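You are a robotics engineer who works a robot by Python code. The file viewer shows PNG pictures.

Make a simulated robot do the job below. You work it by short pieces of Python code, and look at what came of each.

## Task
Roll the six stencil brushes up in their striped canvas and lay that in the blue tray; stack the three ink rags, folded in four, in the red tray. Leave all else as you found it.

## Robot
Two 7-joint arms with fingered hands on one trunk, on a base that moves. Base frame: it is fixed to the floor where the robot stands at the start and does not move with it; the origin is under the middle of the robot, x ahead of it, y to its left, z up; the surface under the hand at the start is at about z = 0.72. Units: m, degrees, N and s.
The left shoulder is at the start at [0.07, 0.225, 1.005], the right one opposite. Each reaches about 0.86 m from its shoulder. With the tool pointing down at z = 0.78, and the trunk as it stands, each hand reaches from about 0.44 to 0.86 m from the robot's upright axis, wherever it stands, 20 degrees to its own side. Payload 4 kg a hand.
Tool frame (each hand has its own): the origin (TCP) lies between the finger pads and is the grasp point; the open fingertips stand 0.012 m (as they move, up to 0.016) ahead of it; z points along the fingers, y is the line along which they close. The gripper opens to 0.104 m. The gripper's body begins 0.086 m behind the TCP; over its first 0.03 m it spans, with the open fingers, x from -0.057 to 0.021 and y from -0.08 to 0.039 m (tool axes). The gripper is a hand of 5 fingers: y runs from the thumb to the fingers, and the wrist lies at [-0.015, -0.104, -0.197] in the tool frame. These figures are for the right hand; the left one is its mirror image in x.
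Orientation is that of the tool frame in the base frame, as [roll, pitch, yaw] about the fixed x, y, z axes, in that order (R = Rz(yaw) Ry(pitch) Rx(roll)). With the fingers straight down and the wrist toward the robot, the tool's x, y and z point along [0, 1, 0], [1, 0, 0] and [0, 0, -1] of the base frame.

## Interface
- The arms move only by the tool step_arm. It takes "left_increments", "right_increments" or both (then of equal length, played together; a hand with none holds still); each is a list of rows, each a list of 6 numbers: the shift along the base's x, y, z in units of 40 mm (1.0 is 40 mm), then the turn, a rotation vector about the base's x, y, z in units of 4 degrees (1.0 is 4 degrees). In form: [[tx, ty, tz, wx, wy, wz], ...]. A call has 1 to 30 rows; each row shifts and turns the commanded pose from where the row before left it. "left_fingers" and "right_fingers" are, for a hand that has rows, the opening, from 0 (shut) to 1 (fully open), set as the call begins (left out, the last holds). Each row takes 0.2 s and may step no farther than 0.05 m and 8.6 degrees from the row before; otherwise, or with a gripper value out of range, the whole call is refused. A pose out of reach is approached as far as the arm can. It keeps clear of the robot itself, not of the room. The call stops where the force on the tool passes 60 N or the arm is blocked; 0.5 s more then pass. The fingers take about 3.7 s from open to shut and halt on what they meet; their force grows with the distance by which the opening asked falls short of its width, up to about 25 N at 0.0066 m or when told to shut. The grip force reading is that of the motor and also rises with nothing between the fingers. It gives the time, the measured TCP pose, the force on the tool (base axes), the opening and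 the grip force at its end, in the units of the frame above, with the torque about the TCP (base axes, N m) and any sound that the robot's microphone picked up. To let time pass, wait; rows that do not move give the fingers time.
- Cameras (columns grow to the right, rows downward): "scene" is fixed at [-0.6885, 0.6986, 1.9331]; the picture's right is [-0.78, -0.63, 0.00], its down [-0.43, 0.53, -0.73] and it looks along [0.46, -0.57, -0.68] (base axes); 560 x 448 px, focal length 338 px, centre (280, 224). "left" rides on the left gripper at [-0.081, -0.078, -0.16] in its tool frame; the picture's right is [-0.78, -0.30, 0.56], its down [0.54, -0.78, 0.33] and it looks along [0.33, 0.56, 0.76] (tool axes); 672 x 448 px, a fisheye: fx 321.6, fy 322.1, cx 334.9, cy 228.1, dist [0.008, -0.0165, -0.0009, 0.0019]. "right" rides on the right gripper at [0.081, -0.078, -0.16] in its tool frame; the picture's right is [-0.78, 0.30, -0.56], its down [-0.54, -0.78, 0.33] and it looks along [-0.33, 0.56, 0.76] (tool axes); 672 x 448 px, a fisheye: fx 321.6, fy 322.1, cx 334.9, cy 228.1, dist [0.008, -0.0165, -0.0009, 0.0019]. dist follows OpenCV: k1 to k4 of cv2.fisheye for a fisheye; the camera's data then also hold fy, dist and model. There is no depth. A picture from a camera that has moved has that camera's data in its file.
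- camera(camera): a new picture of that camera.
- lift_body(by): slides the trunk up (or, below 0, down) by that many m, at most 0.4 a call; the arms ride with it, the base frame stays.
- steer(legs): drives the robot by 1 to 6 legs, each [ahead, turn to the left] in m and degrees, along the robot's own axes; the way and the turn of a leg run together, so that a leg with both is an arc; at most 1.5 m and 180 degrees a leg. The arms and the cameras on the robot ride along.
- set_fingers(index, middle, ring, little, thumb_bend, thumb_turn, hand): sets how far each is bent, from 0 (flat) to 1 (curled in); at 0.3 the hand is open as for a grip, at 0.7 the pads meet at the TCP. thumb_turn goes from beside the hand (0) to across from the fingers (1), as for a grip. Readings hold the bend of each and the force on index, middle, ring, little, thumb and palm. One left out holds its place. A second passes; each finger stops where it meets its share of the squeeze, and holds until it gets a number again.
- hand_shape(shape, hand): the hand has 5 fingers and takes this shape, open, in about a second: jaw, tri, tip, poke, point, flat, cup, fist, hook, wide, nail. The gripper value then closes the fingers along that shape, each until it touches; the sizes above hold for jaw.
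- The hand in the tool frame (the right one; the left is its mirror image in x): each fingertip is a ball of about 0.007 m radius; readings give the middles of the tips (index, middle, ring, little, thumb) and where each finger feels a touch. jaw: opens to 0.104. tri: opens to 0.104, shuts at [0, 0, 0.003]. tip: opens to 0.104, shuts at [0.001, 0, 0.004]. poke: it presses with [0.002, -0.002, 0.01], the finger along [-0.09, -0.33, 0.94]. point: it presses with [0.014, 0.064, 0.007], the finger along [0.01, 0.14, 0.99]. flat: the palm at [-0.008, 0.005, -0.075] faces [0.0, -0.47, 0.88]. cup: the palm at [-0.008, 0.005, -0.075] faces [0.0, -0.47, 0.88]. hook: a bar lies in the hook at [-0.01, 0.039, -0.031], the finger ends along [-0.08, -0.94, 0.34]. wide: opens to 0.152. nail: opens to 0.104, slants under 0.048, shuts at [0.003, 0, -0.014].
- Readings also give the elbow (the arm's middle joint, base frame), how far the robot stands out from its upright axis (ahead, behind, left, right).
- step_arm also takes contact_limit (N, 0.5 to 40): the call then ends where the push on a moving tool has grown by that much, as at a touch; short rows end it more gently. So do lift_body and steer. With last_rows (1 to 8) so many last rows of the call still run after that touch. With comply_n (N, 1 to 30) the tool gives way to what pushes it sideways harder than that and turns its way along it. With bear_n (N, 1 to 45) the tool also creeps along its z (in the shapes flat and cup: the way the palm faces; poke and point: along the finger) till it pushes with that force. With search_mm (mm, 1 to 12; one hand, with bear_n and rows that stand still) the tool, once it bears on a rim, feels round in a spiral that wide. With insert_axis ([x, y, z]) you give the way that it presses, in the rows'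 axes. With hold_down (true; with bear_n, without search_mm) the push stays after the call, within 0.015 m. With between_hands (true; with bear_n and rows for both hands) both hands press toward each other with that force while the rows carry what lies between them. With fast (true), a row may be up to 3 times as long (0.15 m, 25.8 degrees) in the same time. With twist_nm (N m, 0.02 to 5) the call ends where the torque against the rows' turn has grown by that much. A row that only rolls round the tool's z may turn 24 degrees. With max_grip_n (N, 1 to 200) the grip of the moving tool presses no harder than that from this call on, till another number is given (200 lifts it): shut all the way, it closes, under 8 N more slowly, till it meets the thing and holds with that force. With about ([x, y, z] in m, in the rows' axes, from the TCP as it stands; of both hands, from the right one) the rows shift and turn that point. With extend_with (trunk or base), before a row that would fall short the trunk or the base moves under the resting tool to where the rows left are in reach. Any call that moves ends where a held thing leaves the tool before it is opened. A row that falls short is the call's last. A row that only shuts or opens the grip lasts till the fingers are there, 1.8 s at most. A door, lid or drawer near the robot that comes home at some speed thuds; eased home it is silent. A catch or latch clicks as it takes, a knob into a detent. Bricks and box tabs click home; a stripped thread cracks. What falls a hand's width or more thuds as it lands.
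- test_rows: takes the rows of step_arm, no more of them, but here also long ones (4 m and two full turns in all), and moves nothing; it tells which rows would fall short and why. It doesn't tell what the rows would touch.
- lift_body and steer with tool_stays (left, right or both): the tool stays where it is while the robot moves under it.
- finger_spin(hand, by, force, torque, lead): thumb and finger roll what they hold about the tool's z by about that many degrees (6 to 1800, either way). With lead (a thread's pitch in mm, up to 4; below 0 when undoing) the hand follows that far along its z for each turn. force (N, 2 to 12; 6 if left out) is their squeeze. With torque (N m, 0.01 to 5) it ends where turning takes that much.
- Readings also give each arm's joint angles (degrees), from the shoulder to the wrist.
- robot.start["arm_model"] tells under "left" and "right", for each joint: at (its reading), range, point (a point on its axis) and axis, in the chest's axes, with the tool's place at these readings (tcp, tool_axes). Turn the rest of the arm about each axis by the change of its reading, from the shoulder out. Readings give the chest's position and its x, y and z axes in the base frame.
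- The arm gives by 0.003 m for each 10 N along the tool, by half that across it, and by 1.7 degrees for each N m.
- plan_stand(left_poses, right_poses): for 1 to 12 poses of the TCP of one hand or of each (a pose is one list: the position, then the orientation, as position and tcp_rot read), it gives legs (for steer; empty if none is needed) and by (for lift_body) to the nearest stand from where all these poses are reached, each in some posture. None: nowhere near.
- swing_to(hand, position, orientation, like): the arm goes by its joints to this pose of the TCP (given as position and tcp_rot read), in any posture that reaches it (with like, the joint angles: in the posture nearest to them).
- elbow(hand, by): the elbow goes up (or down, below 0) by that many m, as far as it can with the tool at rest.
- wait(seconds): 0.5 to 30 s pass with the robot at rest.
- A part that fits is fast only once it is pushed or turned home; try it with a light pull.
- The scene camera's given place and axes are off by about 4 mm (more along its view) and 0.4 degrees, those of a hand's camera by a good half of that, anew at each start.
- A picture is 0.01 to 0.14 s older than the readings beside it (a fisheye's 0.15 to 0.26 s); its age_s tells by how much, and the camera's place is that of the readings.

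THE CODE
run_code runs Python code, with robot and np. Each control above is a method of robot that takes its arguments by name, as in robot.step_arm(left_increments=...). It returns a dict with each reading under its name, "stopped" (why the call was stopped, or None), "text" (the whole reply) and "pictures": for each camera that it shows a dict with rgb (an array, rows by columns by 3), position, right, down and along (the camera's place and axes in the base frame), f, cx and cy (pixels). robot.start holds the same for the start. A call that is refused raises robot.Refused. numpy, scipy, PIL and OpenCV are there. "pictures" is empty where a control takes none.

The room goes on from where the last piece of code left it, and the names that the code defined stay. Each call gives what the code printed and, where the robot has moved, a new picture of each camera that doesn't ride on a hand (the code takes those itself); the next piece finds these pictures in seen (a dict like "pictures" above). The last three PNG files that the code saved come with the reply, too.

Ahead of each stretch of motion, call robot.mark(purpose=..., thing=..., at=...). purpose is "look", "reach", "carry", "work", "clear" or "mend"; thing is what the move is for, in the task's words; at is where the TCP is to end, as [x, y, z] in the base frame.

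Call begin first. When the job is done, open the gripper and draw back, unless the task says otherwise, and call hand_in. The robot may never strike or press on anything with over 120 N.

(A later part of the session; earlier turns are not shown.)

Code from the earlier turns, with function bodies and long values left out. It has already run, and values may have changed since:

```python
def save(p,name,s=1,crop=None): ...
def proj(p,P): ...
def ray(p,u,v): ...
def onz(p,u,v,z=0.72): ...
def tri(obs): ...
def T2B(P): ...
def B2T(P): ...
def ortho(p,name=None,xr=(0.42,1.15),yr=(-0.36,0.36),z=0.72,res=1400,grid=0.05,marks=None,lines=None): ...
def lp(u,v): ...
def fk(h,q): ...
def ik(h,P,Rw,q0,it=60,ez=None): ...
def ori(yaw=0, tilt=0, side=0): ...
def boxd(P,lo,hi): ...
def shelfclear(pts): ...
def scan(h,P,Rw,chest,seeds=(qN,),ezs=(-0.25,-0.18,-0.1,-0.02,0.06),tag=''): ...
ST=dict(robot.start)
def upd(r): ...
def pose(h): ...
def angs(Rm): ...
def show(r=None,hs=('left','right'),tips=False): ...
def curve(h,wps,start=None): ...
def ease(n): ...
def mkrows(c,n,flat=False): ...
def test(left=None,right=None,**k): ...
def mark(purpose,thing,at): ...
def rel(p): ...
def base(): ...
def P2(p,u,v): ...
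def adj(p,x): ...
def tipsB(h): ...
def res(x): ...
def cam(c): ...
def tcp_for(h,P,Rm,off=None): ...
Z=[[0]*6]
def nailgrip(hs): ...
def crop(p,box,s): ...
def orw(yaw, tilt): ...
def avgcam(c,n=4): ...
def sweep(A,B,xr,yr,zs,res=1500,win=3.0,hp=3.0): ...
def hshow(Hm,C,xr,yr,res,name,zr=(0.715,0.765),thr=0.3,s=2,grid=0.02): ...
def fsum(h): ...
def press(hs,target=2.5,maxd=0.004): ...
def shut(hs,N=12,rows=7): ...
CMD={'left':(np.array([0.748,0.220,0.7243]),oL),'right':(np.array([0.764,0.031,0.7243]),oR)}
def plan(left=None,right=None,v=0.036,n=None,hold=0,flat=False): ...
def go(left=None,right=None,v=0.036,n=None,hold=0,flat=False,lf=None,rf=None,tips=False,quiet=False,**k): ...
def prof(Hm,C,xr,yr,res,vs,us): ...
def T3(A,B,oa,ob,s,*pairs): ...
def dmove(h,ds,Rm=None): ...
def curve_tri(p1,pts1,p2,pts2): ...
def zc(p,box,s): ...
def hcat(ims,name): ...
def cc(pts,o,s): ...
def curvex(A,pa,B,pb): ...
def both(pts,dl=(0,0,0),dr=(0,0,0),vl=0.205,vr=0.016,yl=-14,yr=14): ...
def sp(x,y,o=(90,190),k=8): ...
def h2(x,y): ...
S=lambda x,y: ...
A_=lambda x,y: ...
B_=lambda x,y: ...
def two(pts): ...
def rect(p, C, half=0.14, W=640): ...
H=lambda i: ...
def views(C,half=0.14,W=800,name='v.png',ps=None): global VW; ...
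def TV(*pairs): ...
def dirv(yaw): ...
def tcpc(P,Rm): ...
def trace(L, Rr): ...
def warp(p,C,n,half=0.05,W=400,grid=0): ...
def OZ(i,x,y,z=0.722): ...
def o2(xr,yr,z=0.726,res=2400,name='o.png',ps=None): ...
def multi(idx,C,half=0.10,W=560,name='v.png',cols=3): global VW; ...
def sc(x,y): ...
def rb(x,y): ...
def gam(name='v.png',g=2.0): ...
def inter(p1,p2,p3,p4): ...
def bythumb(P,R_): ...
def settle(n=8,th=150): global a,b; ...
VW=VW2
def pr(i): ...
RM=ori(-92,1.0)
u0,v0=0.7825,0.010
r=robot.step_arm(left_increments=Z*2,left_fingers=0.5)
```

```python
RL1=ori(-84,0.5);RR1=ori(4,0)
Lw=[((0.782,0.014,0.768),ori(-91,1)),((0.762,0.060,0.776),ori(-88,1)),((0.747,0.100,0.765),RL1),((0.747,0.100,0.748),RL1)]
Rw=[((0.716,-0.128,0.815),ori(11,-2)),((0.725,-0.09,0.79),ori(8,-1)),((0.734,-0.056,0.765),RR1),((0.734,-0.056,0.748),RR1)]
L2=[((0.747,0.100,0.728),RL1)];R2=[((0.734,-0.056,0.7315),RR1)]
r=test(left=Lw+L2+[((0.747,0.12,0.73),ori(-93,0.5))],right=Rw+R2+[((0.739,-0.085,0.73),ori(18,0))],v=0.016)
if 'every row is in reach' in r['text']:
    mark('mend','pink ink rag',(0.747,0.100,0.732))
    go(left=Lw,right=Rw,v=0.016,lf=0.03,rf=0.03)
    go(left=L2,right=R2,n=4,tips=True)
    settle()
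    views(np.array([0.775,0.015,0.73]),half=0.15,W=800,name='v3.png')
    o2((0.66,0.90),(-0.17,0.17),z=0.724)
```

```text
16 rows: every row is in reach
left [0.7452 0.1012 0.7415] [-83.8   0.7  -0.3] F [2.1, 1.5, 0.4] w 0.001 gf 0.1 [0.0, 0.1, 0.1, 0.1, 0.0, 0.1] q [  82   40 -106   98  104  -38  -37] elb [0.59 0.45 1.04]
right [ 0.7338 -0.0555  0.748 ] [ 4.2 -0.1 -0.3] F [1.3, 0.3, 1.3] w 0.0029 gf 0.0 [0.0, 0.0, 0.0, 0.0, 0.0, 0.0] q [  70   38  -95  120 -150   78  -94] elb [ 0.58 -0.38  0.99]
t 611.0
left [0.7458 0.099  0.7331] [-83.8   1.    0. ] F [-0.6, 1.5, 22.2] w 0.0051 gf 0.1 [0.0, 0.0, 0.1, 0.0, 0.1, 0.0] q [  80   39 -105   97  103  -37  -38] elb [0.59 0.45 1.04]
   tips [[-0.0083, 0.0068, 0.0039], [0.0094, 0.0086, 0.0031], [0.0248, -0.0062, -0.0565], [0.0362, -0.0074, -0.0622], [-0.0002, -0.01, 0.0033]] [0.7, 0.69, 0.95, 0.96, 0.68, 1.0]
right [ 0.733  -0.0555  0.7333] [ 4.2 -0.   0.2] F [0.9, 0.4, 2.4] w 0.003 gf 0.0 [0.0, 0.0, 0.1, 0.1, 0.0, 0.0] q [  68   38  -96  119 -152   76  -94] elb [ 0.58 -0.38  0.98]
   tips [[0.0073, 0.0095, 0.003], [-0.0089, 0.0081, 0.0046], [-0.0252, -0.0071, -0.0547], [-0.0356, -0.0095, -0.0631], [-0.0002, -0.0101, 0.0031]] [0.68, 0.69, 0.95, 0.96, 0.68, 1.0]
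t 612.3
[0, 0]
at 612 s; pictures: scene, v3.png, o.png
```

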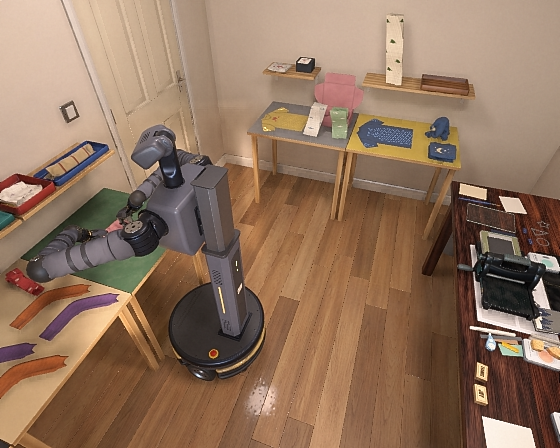

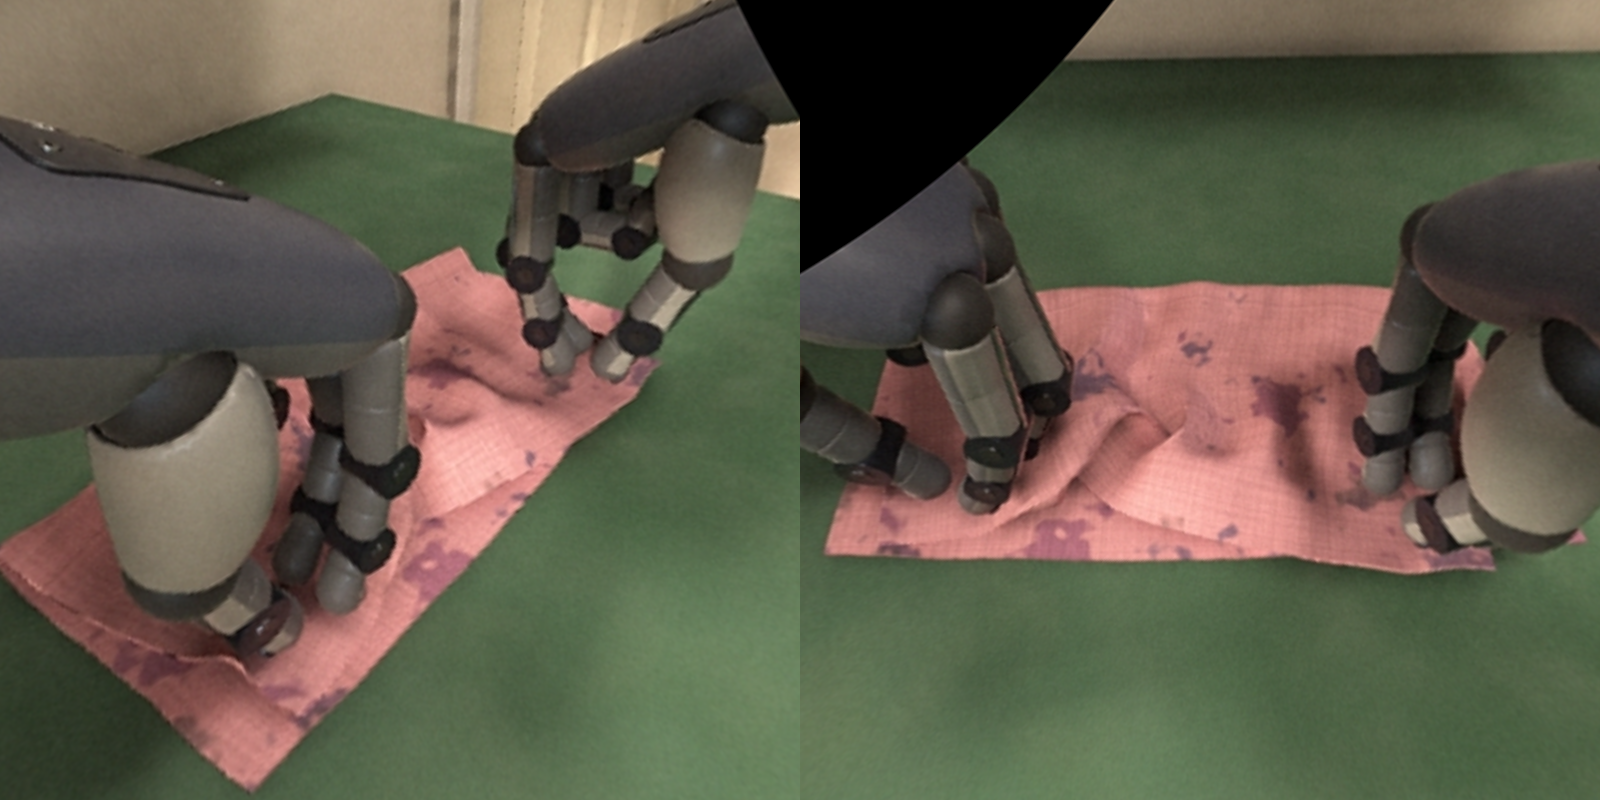

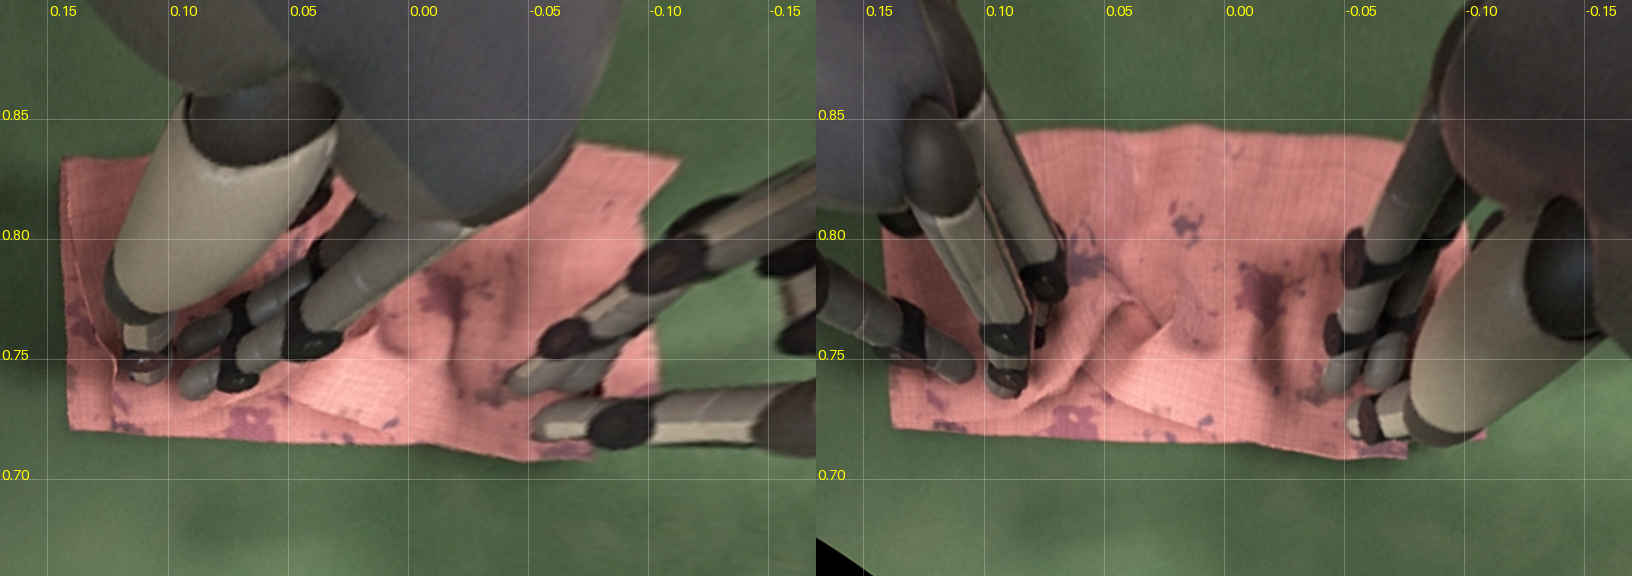

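```python
CMD['left']=(np.array([0.7452,0.1012,0.7215]),RL1)
CMD['right']=(np.array([0.734,-0.056,0.7315]),RR1)
mark('mend','pink ink rag',(0.739,-0.085,0.733))
go(left=[((0.7452,0.1012,0.7265),RL1)],right=[((0.7345,-0.059,0.7303),ori(5.5,0)),((0.739,-0.086,0.7303),ori(17,0))],n=7)
print(CMD.keys())
settle()
views(np.array([0.775,0.015,0.73]),half=0.15,W=800,name='v3.png')
o2((0.66,0.90),(-0.17,0.17),z=0.724)
```

```text
left [0.7468 0.0992 0.734 ] [-83.8   1.    0. ] F [1.3, -0.4, 13.2] w 0.0008 gf 0.0 [0.1, 0.0, 0.1, 0.0, 0.0, 0.0] q [  81   39 -105   97  103  -37  -38] elb [0.59 0.45 1.04]
right [ 0.739  -0.0841  0.7332] [16.7  0.   0.1] F [0.9, 2.5, 3.5] w 0.0036 gf 0.1 [0.1, 0.1, 0.0, 0.0, 0.0, 0.1] q [  71   46  -98  119 -148   62 -108] elb [ 0.55 -0.42  1.  ]
t 614.2
dict_keys(['left', 'right'])
[0, 0]
at 614 s; pictures: scene, v3.png, o.png
```

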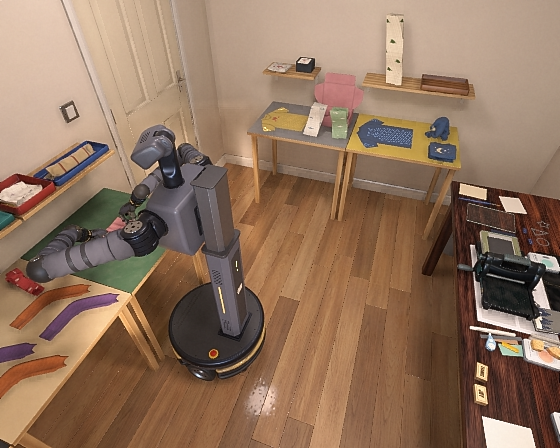

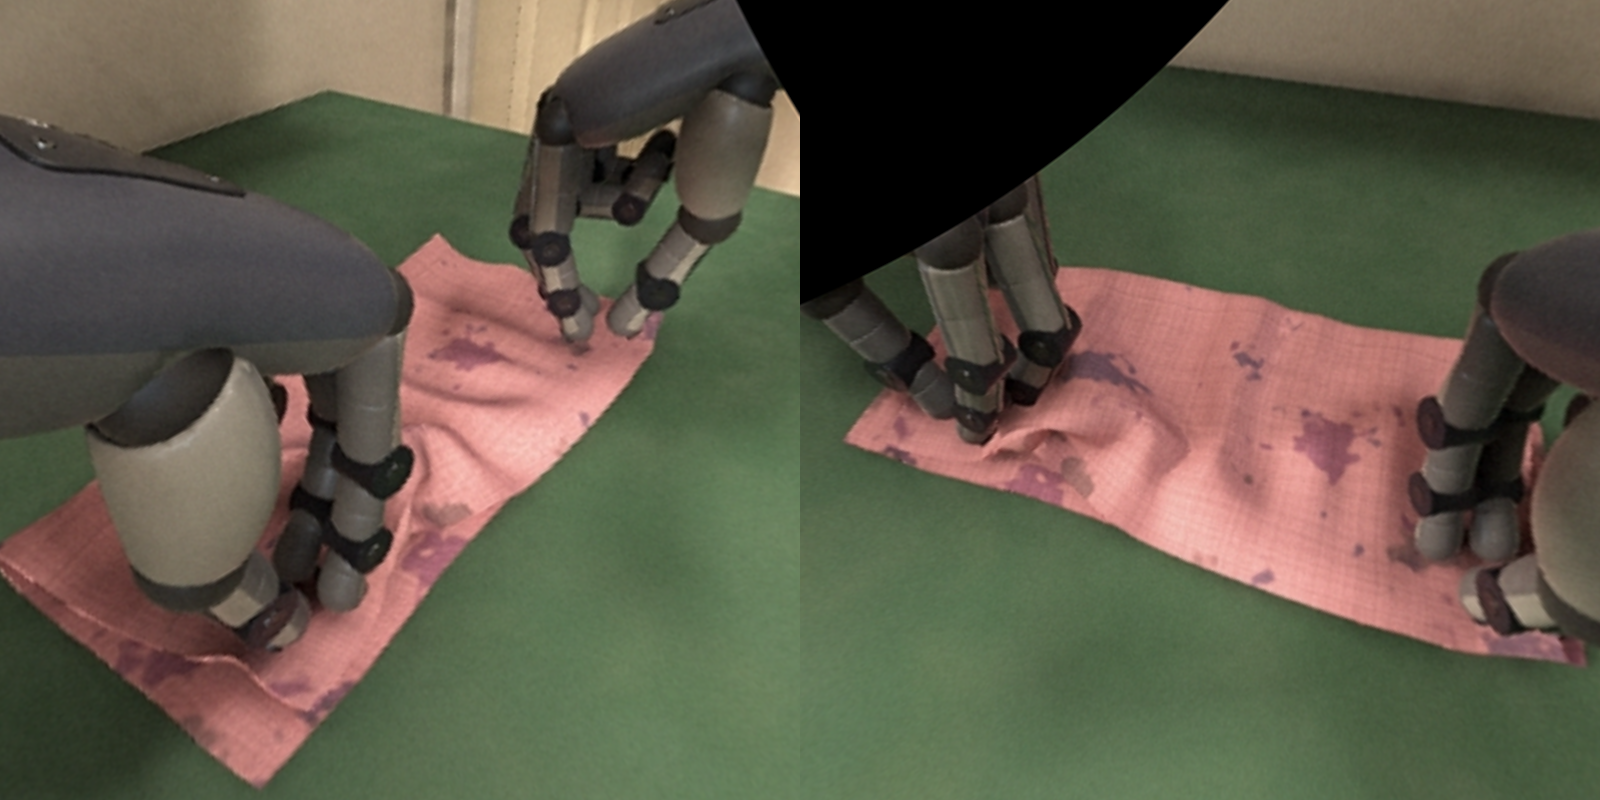

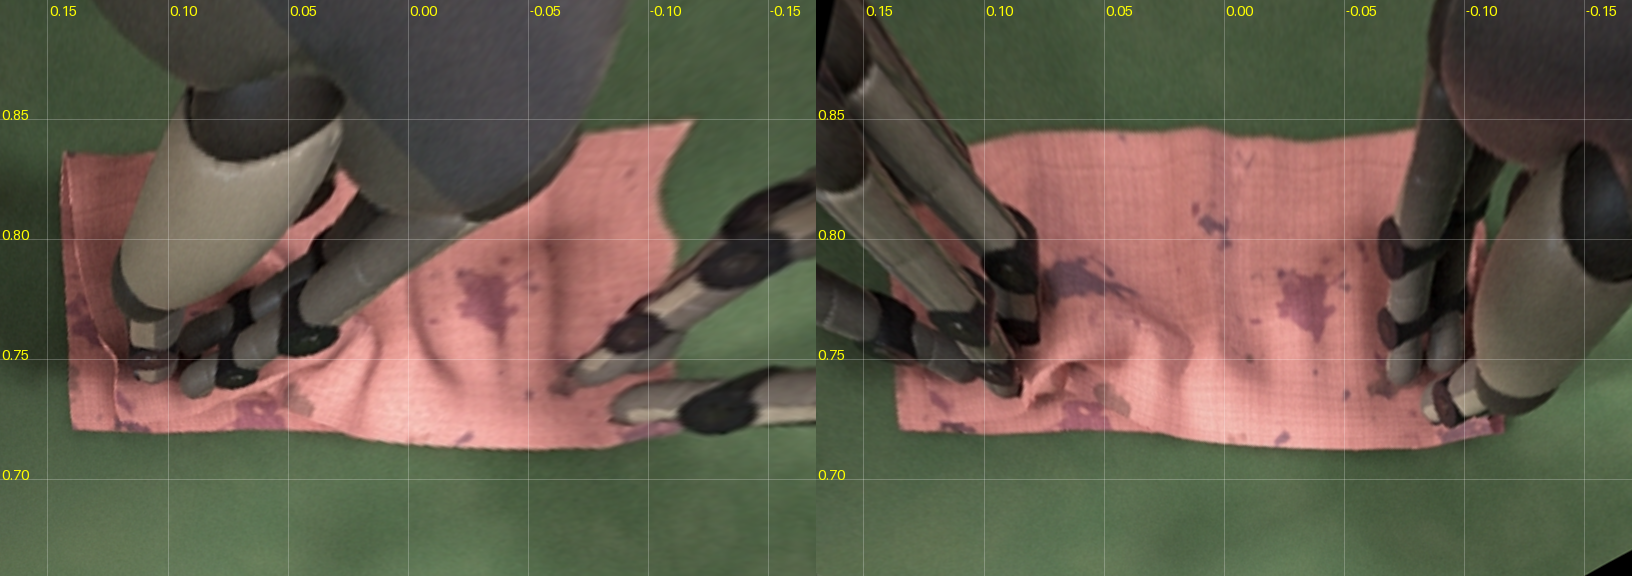

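```python
mark('mend','pink ink rag',(0.747,0.121,0.733))
RR2=ori(17,0)
go(left=[((0.7452,0.1012,0.7312),RL1)],right=[((0.739,-0.086,0.7268),RR2)],n=2)
CMD['left']=(np.array([0.7452,0.1012,0.7312]),RL1)
go(left=[((0.745,0.121,0.7312),ori(-92,0.5))],n=5)
print(CMD.keys())
settle()
views(np.array([0.775,0.015,0.73]),half=0.15,W=800,name='v3.png')
o2((0.66,0.90),(-0.17,0.17),z=0.724)
```

```text
left [0.7458 0.1006 0.734 ] [-83.8   0.9  -0.2] F [2.8, -2.1, 3.7] w 0.0039 gf 0.1 [0.0, 0.0, 0.0, 0.0, 0.1, 0.1] q [  81   40 -105   97  103  -37  -38] elb [0.59 0.45 1.04]
right [ 0.739  -0.0848  0.7331] [16.7  0.   0.1] F [-0.4, 1.2, 10.4] w 0.002 gf 0.1 [0.0, 0.0, 0.1, 0.0, 0.1, 0.1] q [  71   46  -98  119 -148   62 -108] elb [ 0.55 -0.42  1.  ]
t 615.3
left [0.7456 0.1193 0.7342] [-92.    0.8   0. ] F [2.0, -4.9, 4.2] w 0.0035 gf 0.1 [0.1, 0.0, 0.0, 0.0, 0.1, 0.1] q [  78   41 -101   94  110  -44  -53] elb [0.59 0.46 1.03]
t 616.8
dict_keys(['left', 'right'])
[0, 0]
at 617 s; pictures: scene, v3.png, o.png
```

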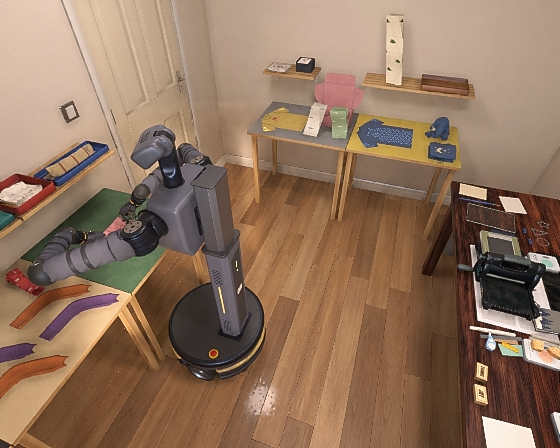

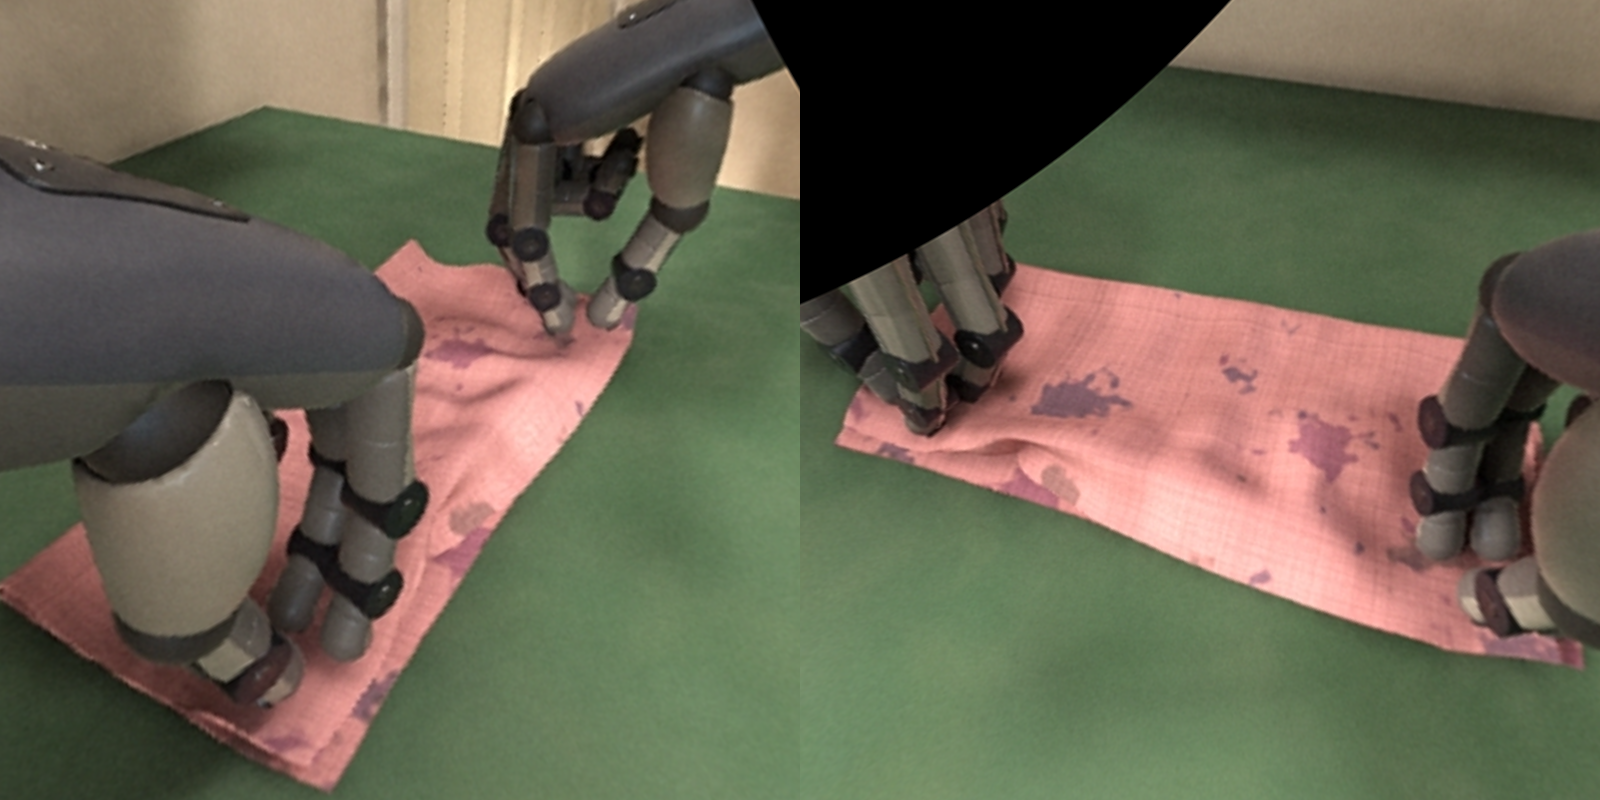

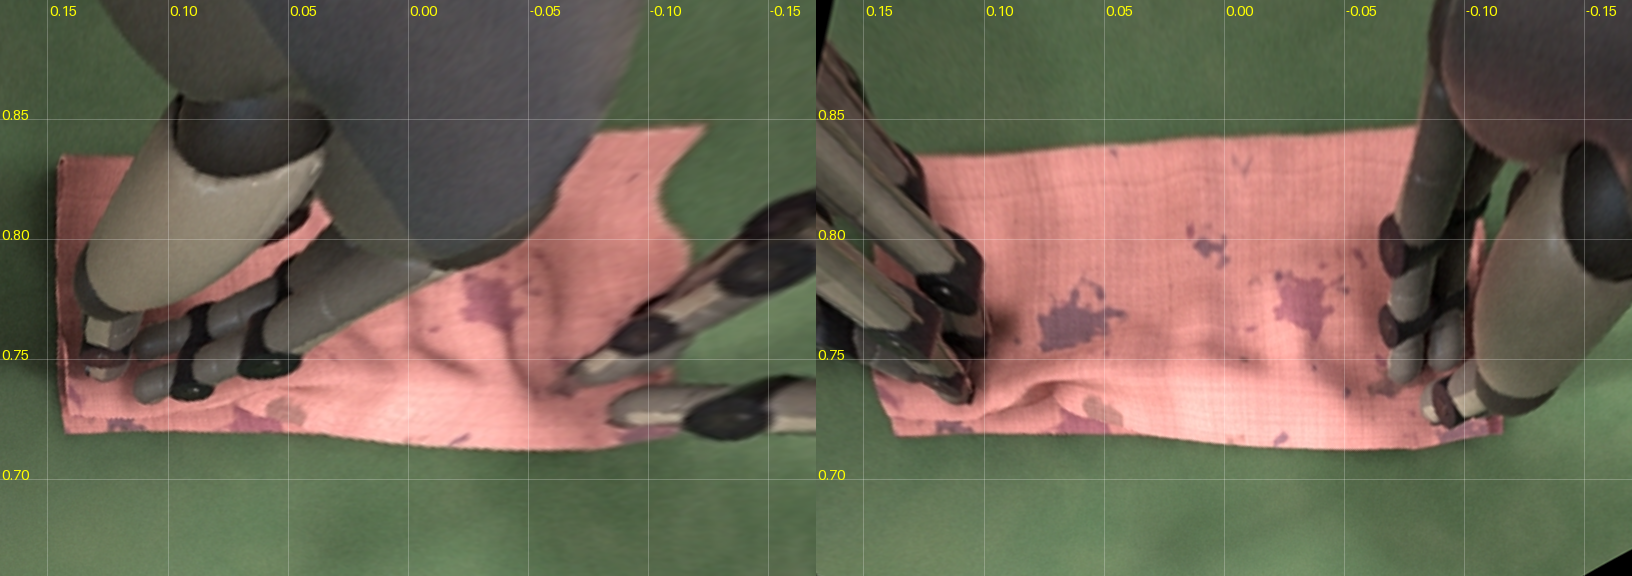

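```python
RM=ori(-89,1.3)
u0,v0=0.779,0.0155
Lw=[((0.746,0.118,0.757),ori(-91,0.5)),((0.765,0.06,0.772),ori(-90,1)),((u0,v0,0.762),RM),((u0,v0,0.745),RM)]
Rw=[((0.738,-0.088,0.76),ori(16,0)),((0.72,-0.125,0.80),ori(14,-2)),((0.712,-0.14,0.825),ori(12,-3)),((0.712,-0.14,0.83),ori(12,-3))]
r=test(left=Lw,right=Rw,v=0.018)
if 'every row is in reach' in r['text']:
    mark('reach','pink ink rag',(u0,v0,0.733))
    go(left=Lw,right=Rw,v=0.018,lf=0.45,rf=0.35)
    CMD.pop('left',None)
    settle()
    views(np.array([0.775,0.015,0.73]),half=0.15,W=800,name='v3.png')
    o2((0.66,0.90),(-0.17,0.17),z=0.724)
```

```text
11 rows: every row is in reach
left [0.7797 0.0146 0.7451] [-89.1   1.4  -0.4] F [1.3, 1.9, -1.0] w 0.0467 gf 0.0 [0.0, 0.0, 0.0, 0.1, 0.0, 0.0] q [  80   24 -101   83  108  -42  -42] elb [0.63 0.37 1.03]
right [ 0.7116 -0.1403  0.8302] [12.2 -3.   0. ] F [-0.6, 0.1, -0.2] w 0.0388 gf 0.1 [0.0, 0.0, 0.0, 0.1, 0.0, 0.1] q [  82   59  -92  131 -130   70 -113] elb [ 0.51 -0.46  1.06]
t 619.4
[0, 0]
at 619 s; pictures: scene, v3.png, o.png
```

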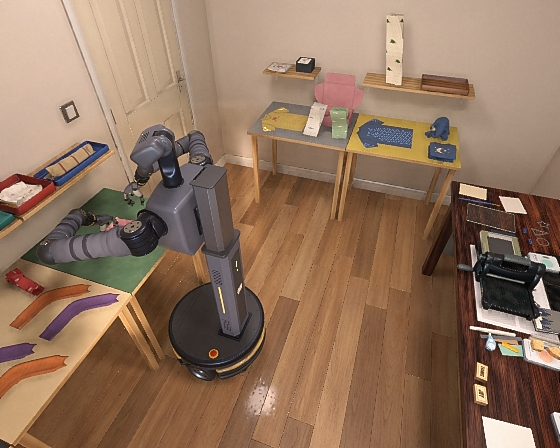

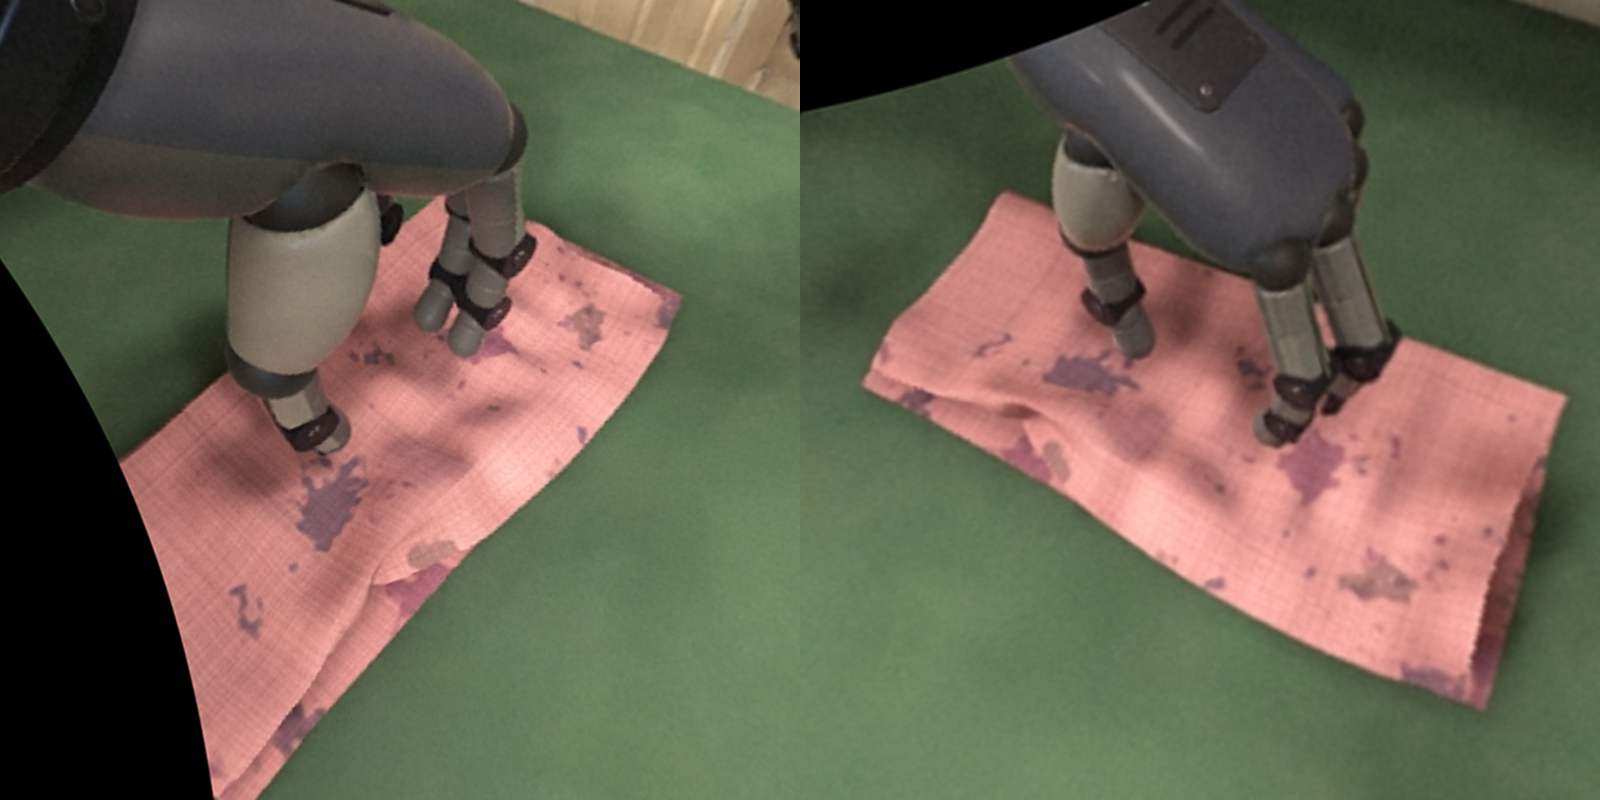

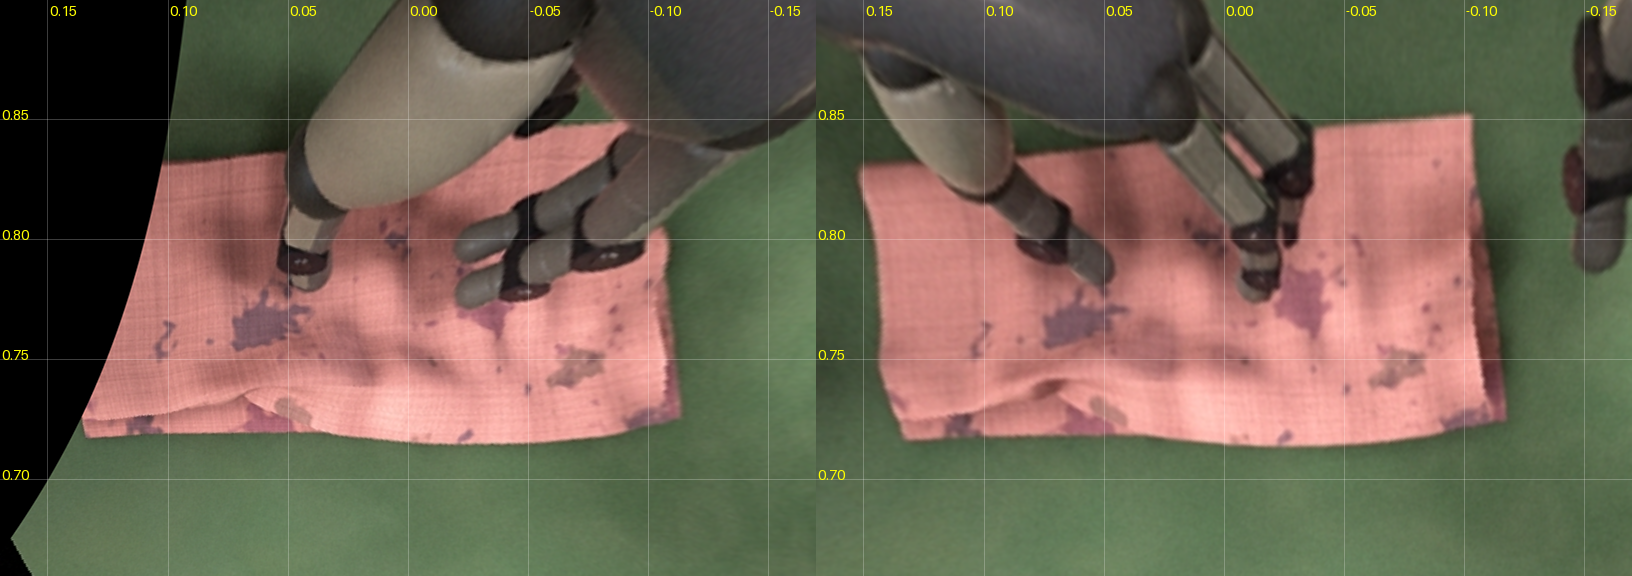

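```python
RM=ori(-85.5,1.3)
u0,v0=0.780,0.018
mark('work','pink ink rag',(u0,v0,0.733))
go(left=[((u0,v0,0.738),RM),((u0,v0,0.728),RM)],n=4,tips=True);print(ST['left_torque'])
r=robot.step_arm(left_increments=Z*2,left_fingers=0.2,max_grip_n=12);show(r,['left'],tips=True)
settle()
views(np.array([0.775,0.015,0.73]),half=0.15,W=800,name='v3.png')
o2((0.66,0.90),(-0.17,0.17),z=0.724)
```

```text
left [0.7794 0.0177 0.7327] [-85.3   1.1   0. ] F [1.4, 0.5, 9.1] w 0.047 gf 0.1 [0.0, 0.0, 0.1, 0.0, 0.0, 0.0] q [  80   24 -104   84  106  -38  -37] elb [0.63 0.38 1.03]
   tips [[-0.0084, 0.0293, 0.0041], [0.009, 0.0301, 0.0038], [0.0248, -0.0062, -0.0565], [0.0362, -0.0074, -0.0622], [0.0002, -0.032, 0.003]] [0.52, 0.52, 0.95, 0.96, 0.51, 1.0]
t 620.5
[0.31, 0.34, 0.04]
left [0.78   0.0179 0.7329] [-85.3   1.2   0. ] F [0.8, 1.5, 8.5] w 0.0222 gf 10.3 [0.0, 0.0, 0.1, 0.1, 0.1, 0.0] q [  80   24 -104   84  106  -38  -37] elb [0.63 0.38 1.03]
   tips [[-0.0094, 0.0181, 0.0046], [0.0088, 0.0168, 0.0033], [0.0248, -0.0062, -0.0565], [0.0362, -0.0074, -0.0622], [0.0004, -0.0206, 0.0028]] [0.61, 0.63, 0.95, 0.96, 0.6, 1.0]
t 621.4
[5696, 157] [0, 0]
at 622 s; pictures: scene, v3.png, o.png
```

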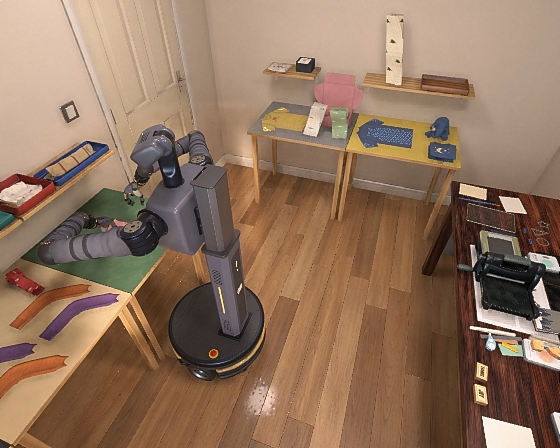

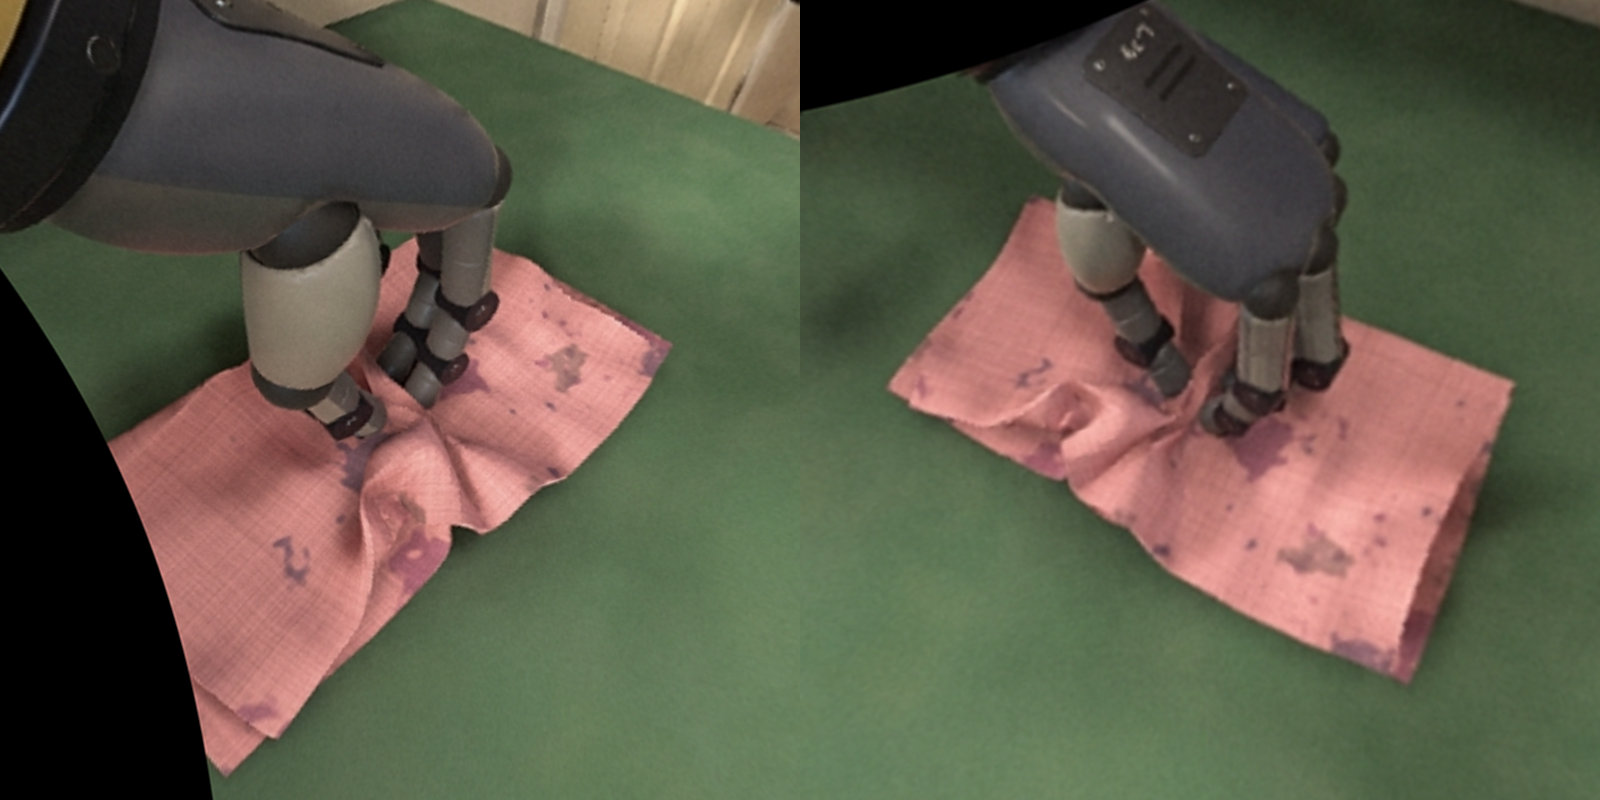

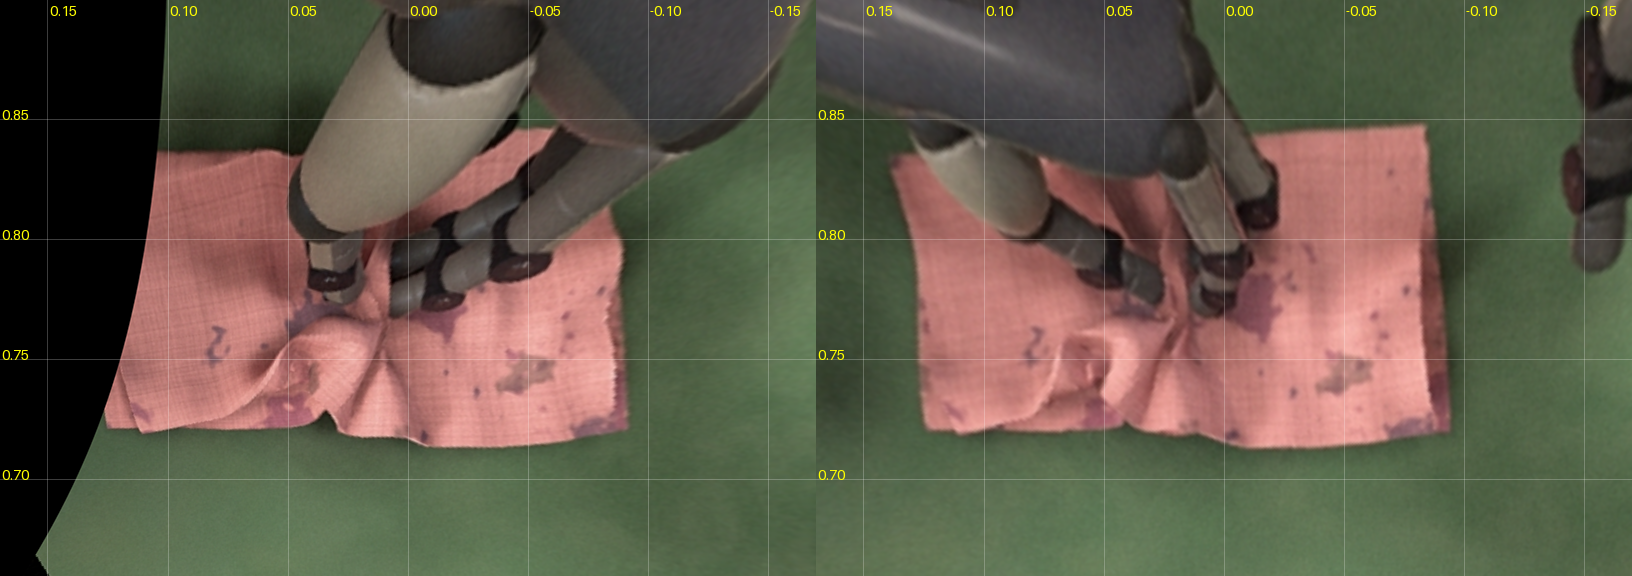

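```python
shut(['left'],12,5)
print(CMD.get('left'))
mark('work','pink ink rag',(u0,v0,0.88))
go(left=[((u0,v0,0.758),RM)],v=0.008)
settle()
views(np.array([0.775,0.015,0.735]),half=0.13,W=800,name='v3.png')
o2((0.66,0.90),(-0.17,0.17),z=0.724)
```

```text
left [0.78   0.0175 0.7318] [-85.4   1.4   0. ] F [0.2, 0.3, 6.2] w 0.0069 gf 11.9 [0.0, 0.0, 0.1, 0.0, 0.1, 0.0] q [  80   25 -104   84  106  -38  -38] elb [0.63 0.38 1.03]
   tips [[-0.0079, 0.0056, 0.0032], [0.0081, 0.0059, 0.0031], [0.0251, -0.0046, -0.065], [0.0374, -0.0046, -0.0702], [0.0, -0.0081, 0.0018]] [0.71, 0.71, 1.0, 1.0, 0.67, 1.0]
t 623.8
(array([0.78 , 0.018, 0.728]), array([[ 0.99691733,  0.0784389 ,  0.00178003],
       [ 0.0784591 , -0.99666074, -0.0226174 ],
       [ 0.        ,  0.02268733, -0.99974261]]))
left [0.7799 0.0185 0.7582] [-85.4   1.2  -0.2] F [0.3, 0.3, -0.9] w 0.0047 gf 11.9 [0.1, 0.0, 0.0, 0.0, 0.1, 0.0] q [  82   26 -103   86  106  -40  -36] elb [0.63 0.38 1.04]
t 625.3
[0, 0]
at 625 s; pictures: scene, v3.png, o.png
```

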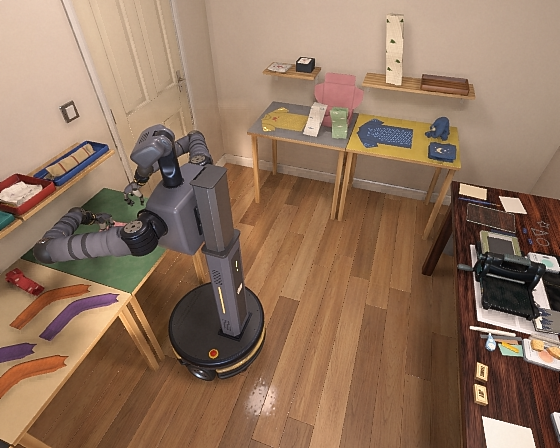

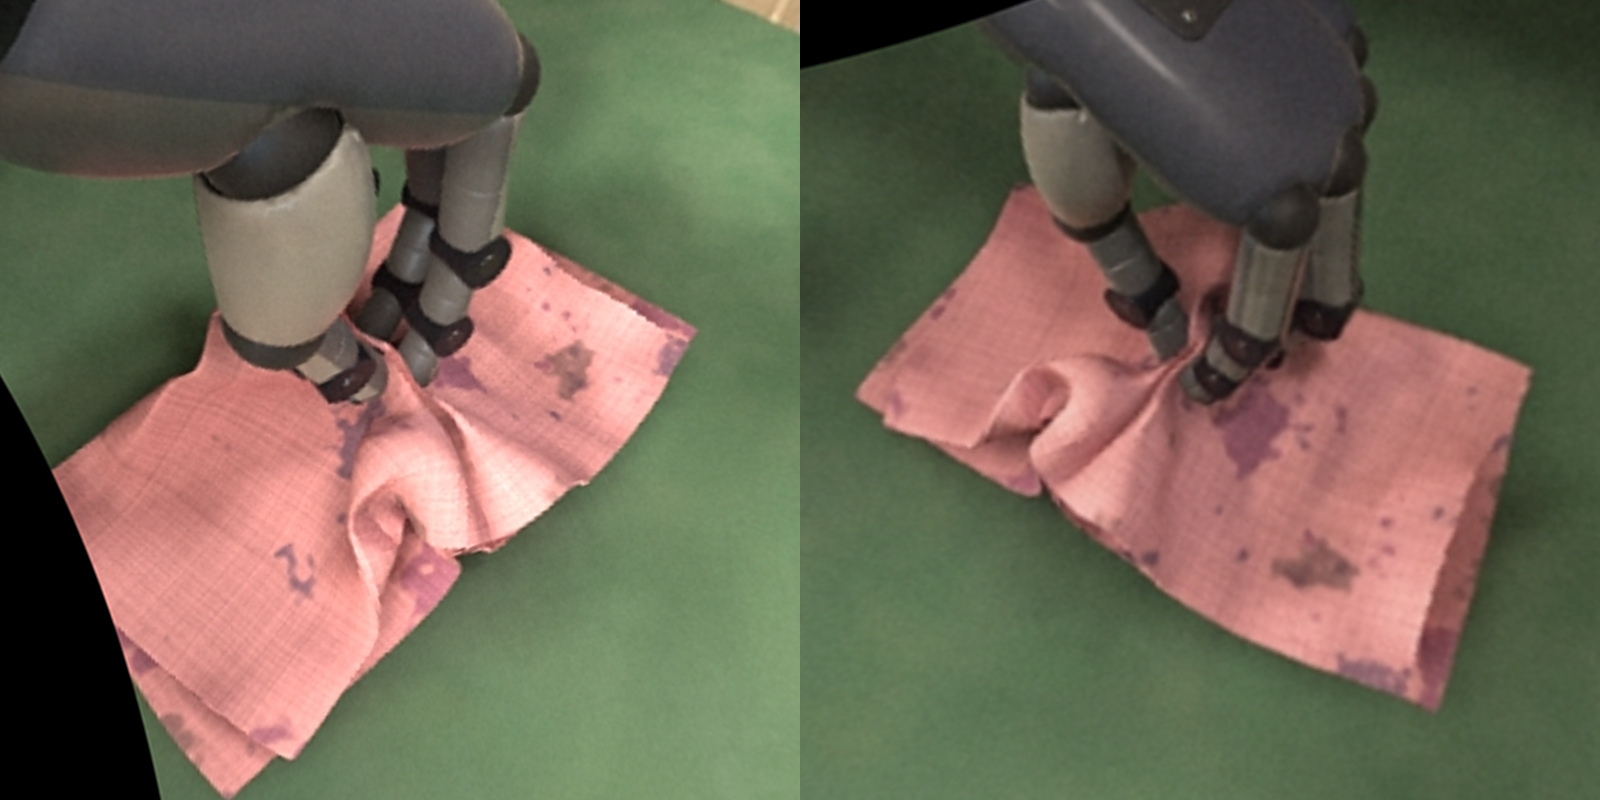

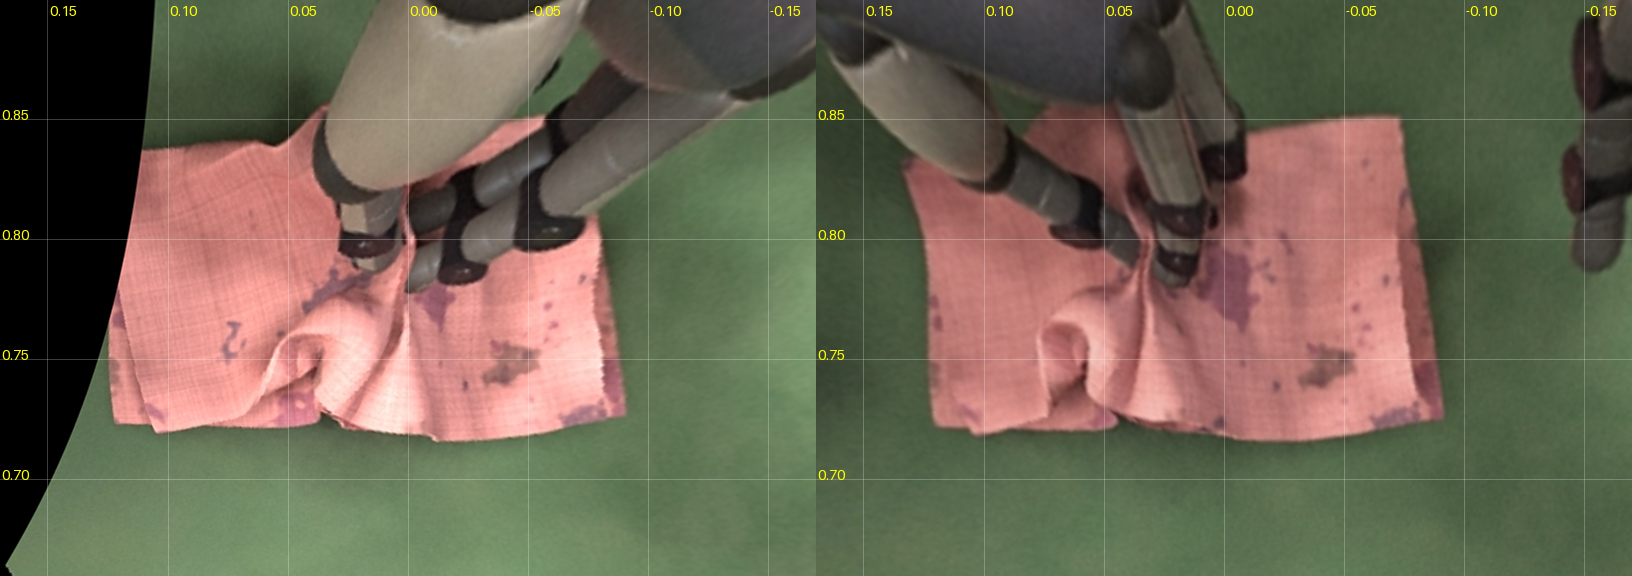

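```python
go(left=[((u0,v0,0.795),RM)],v=0.01)
settle()
views(np.array([0.775,0.015,0.75]),half=0.13,W=800,name='v3.png')
```

```text
left [0.7798 0.0182 0.7948] [-85.4   1.2  -0.1] F [2.1, 0.0, -3.1] w 0.0046 gf 11.6 [0.0, 0.0, 0.1, 0.0, 0.1, 0.0] q [  87   26 -102   89  108  -42  -33] elb [0.63 0.39 1.06]
t 626.8
[0, 0]
at 627 s; pictures: scene, v3.png
```

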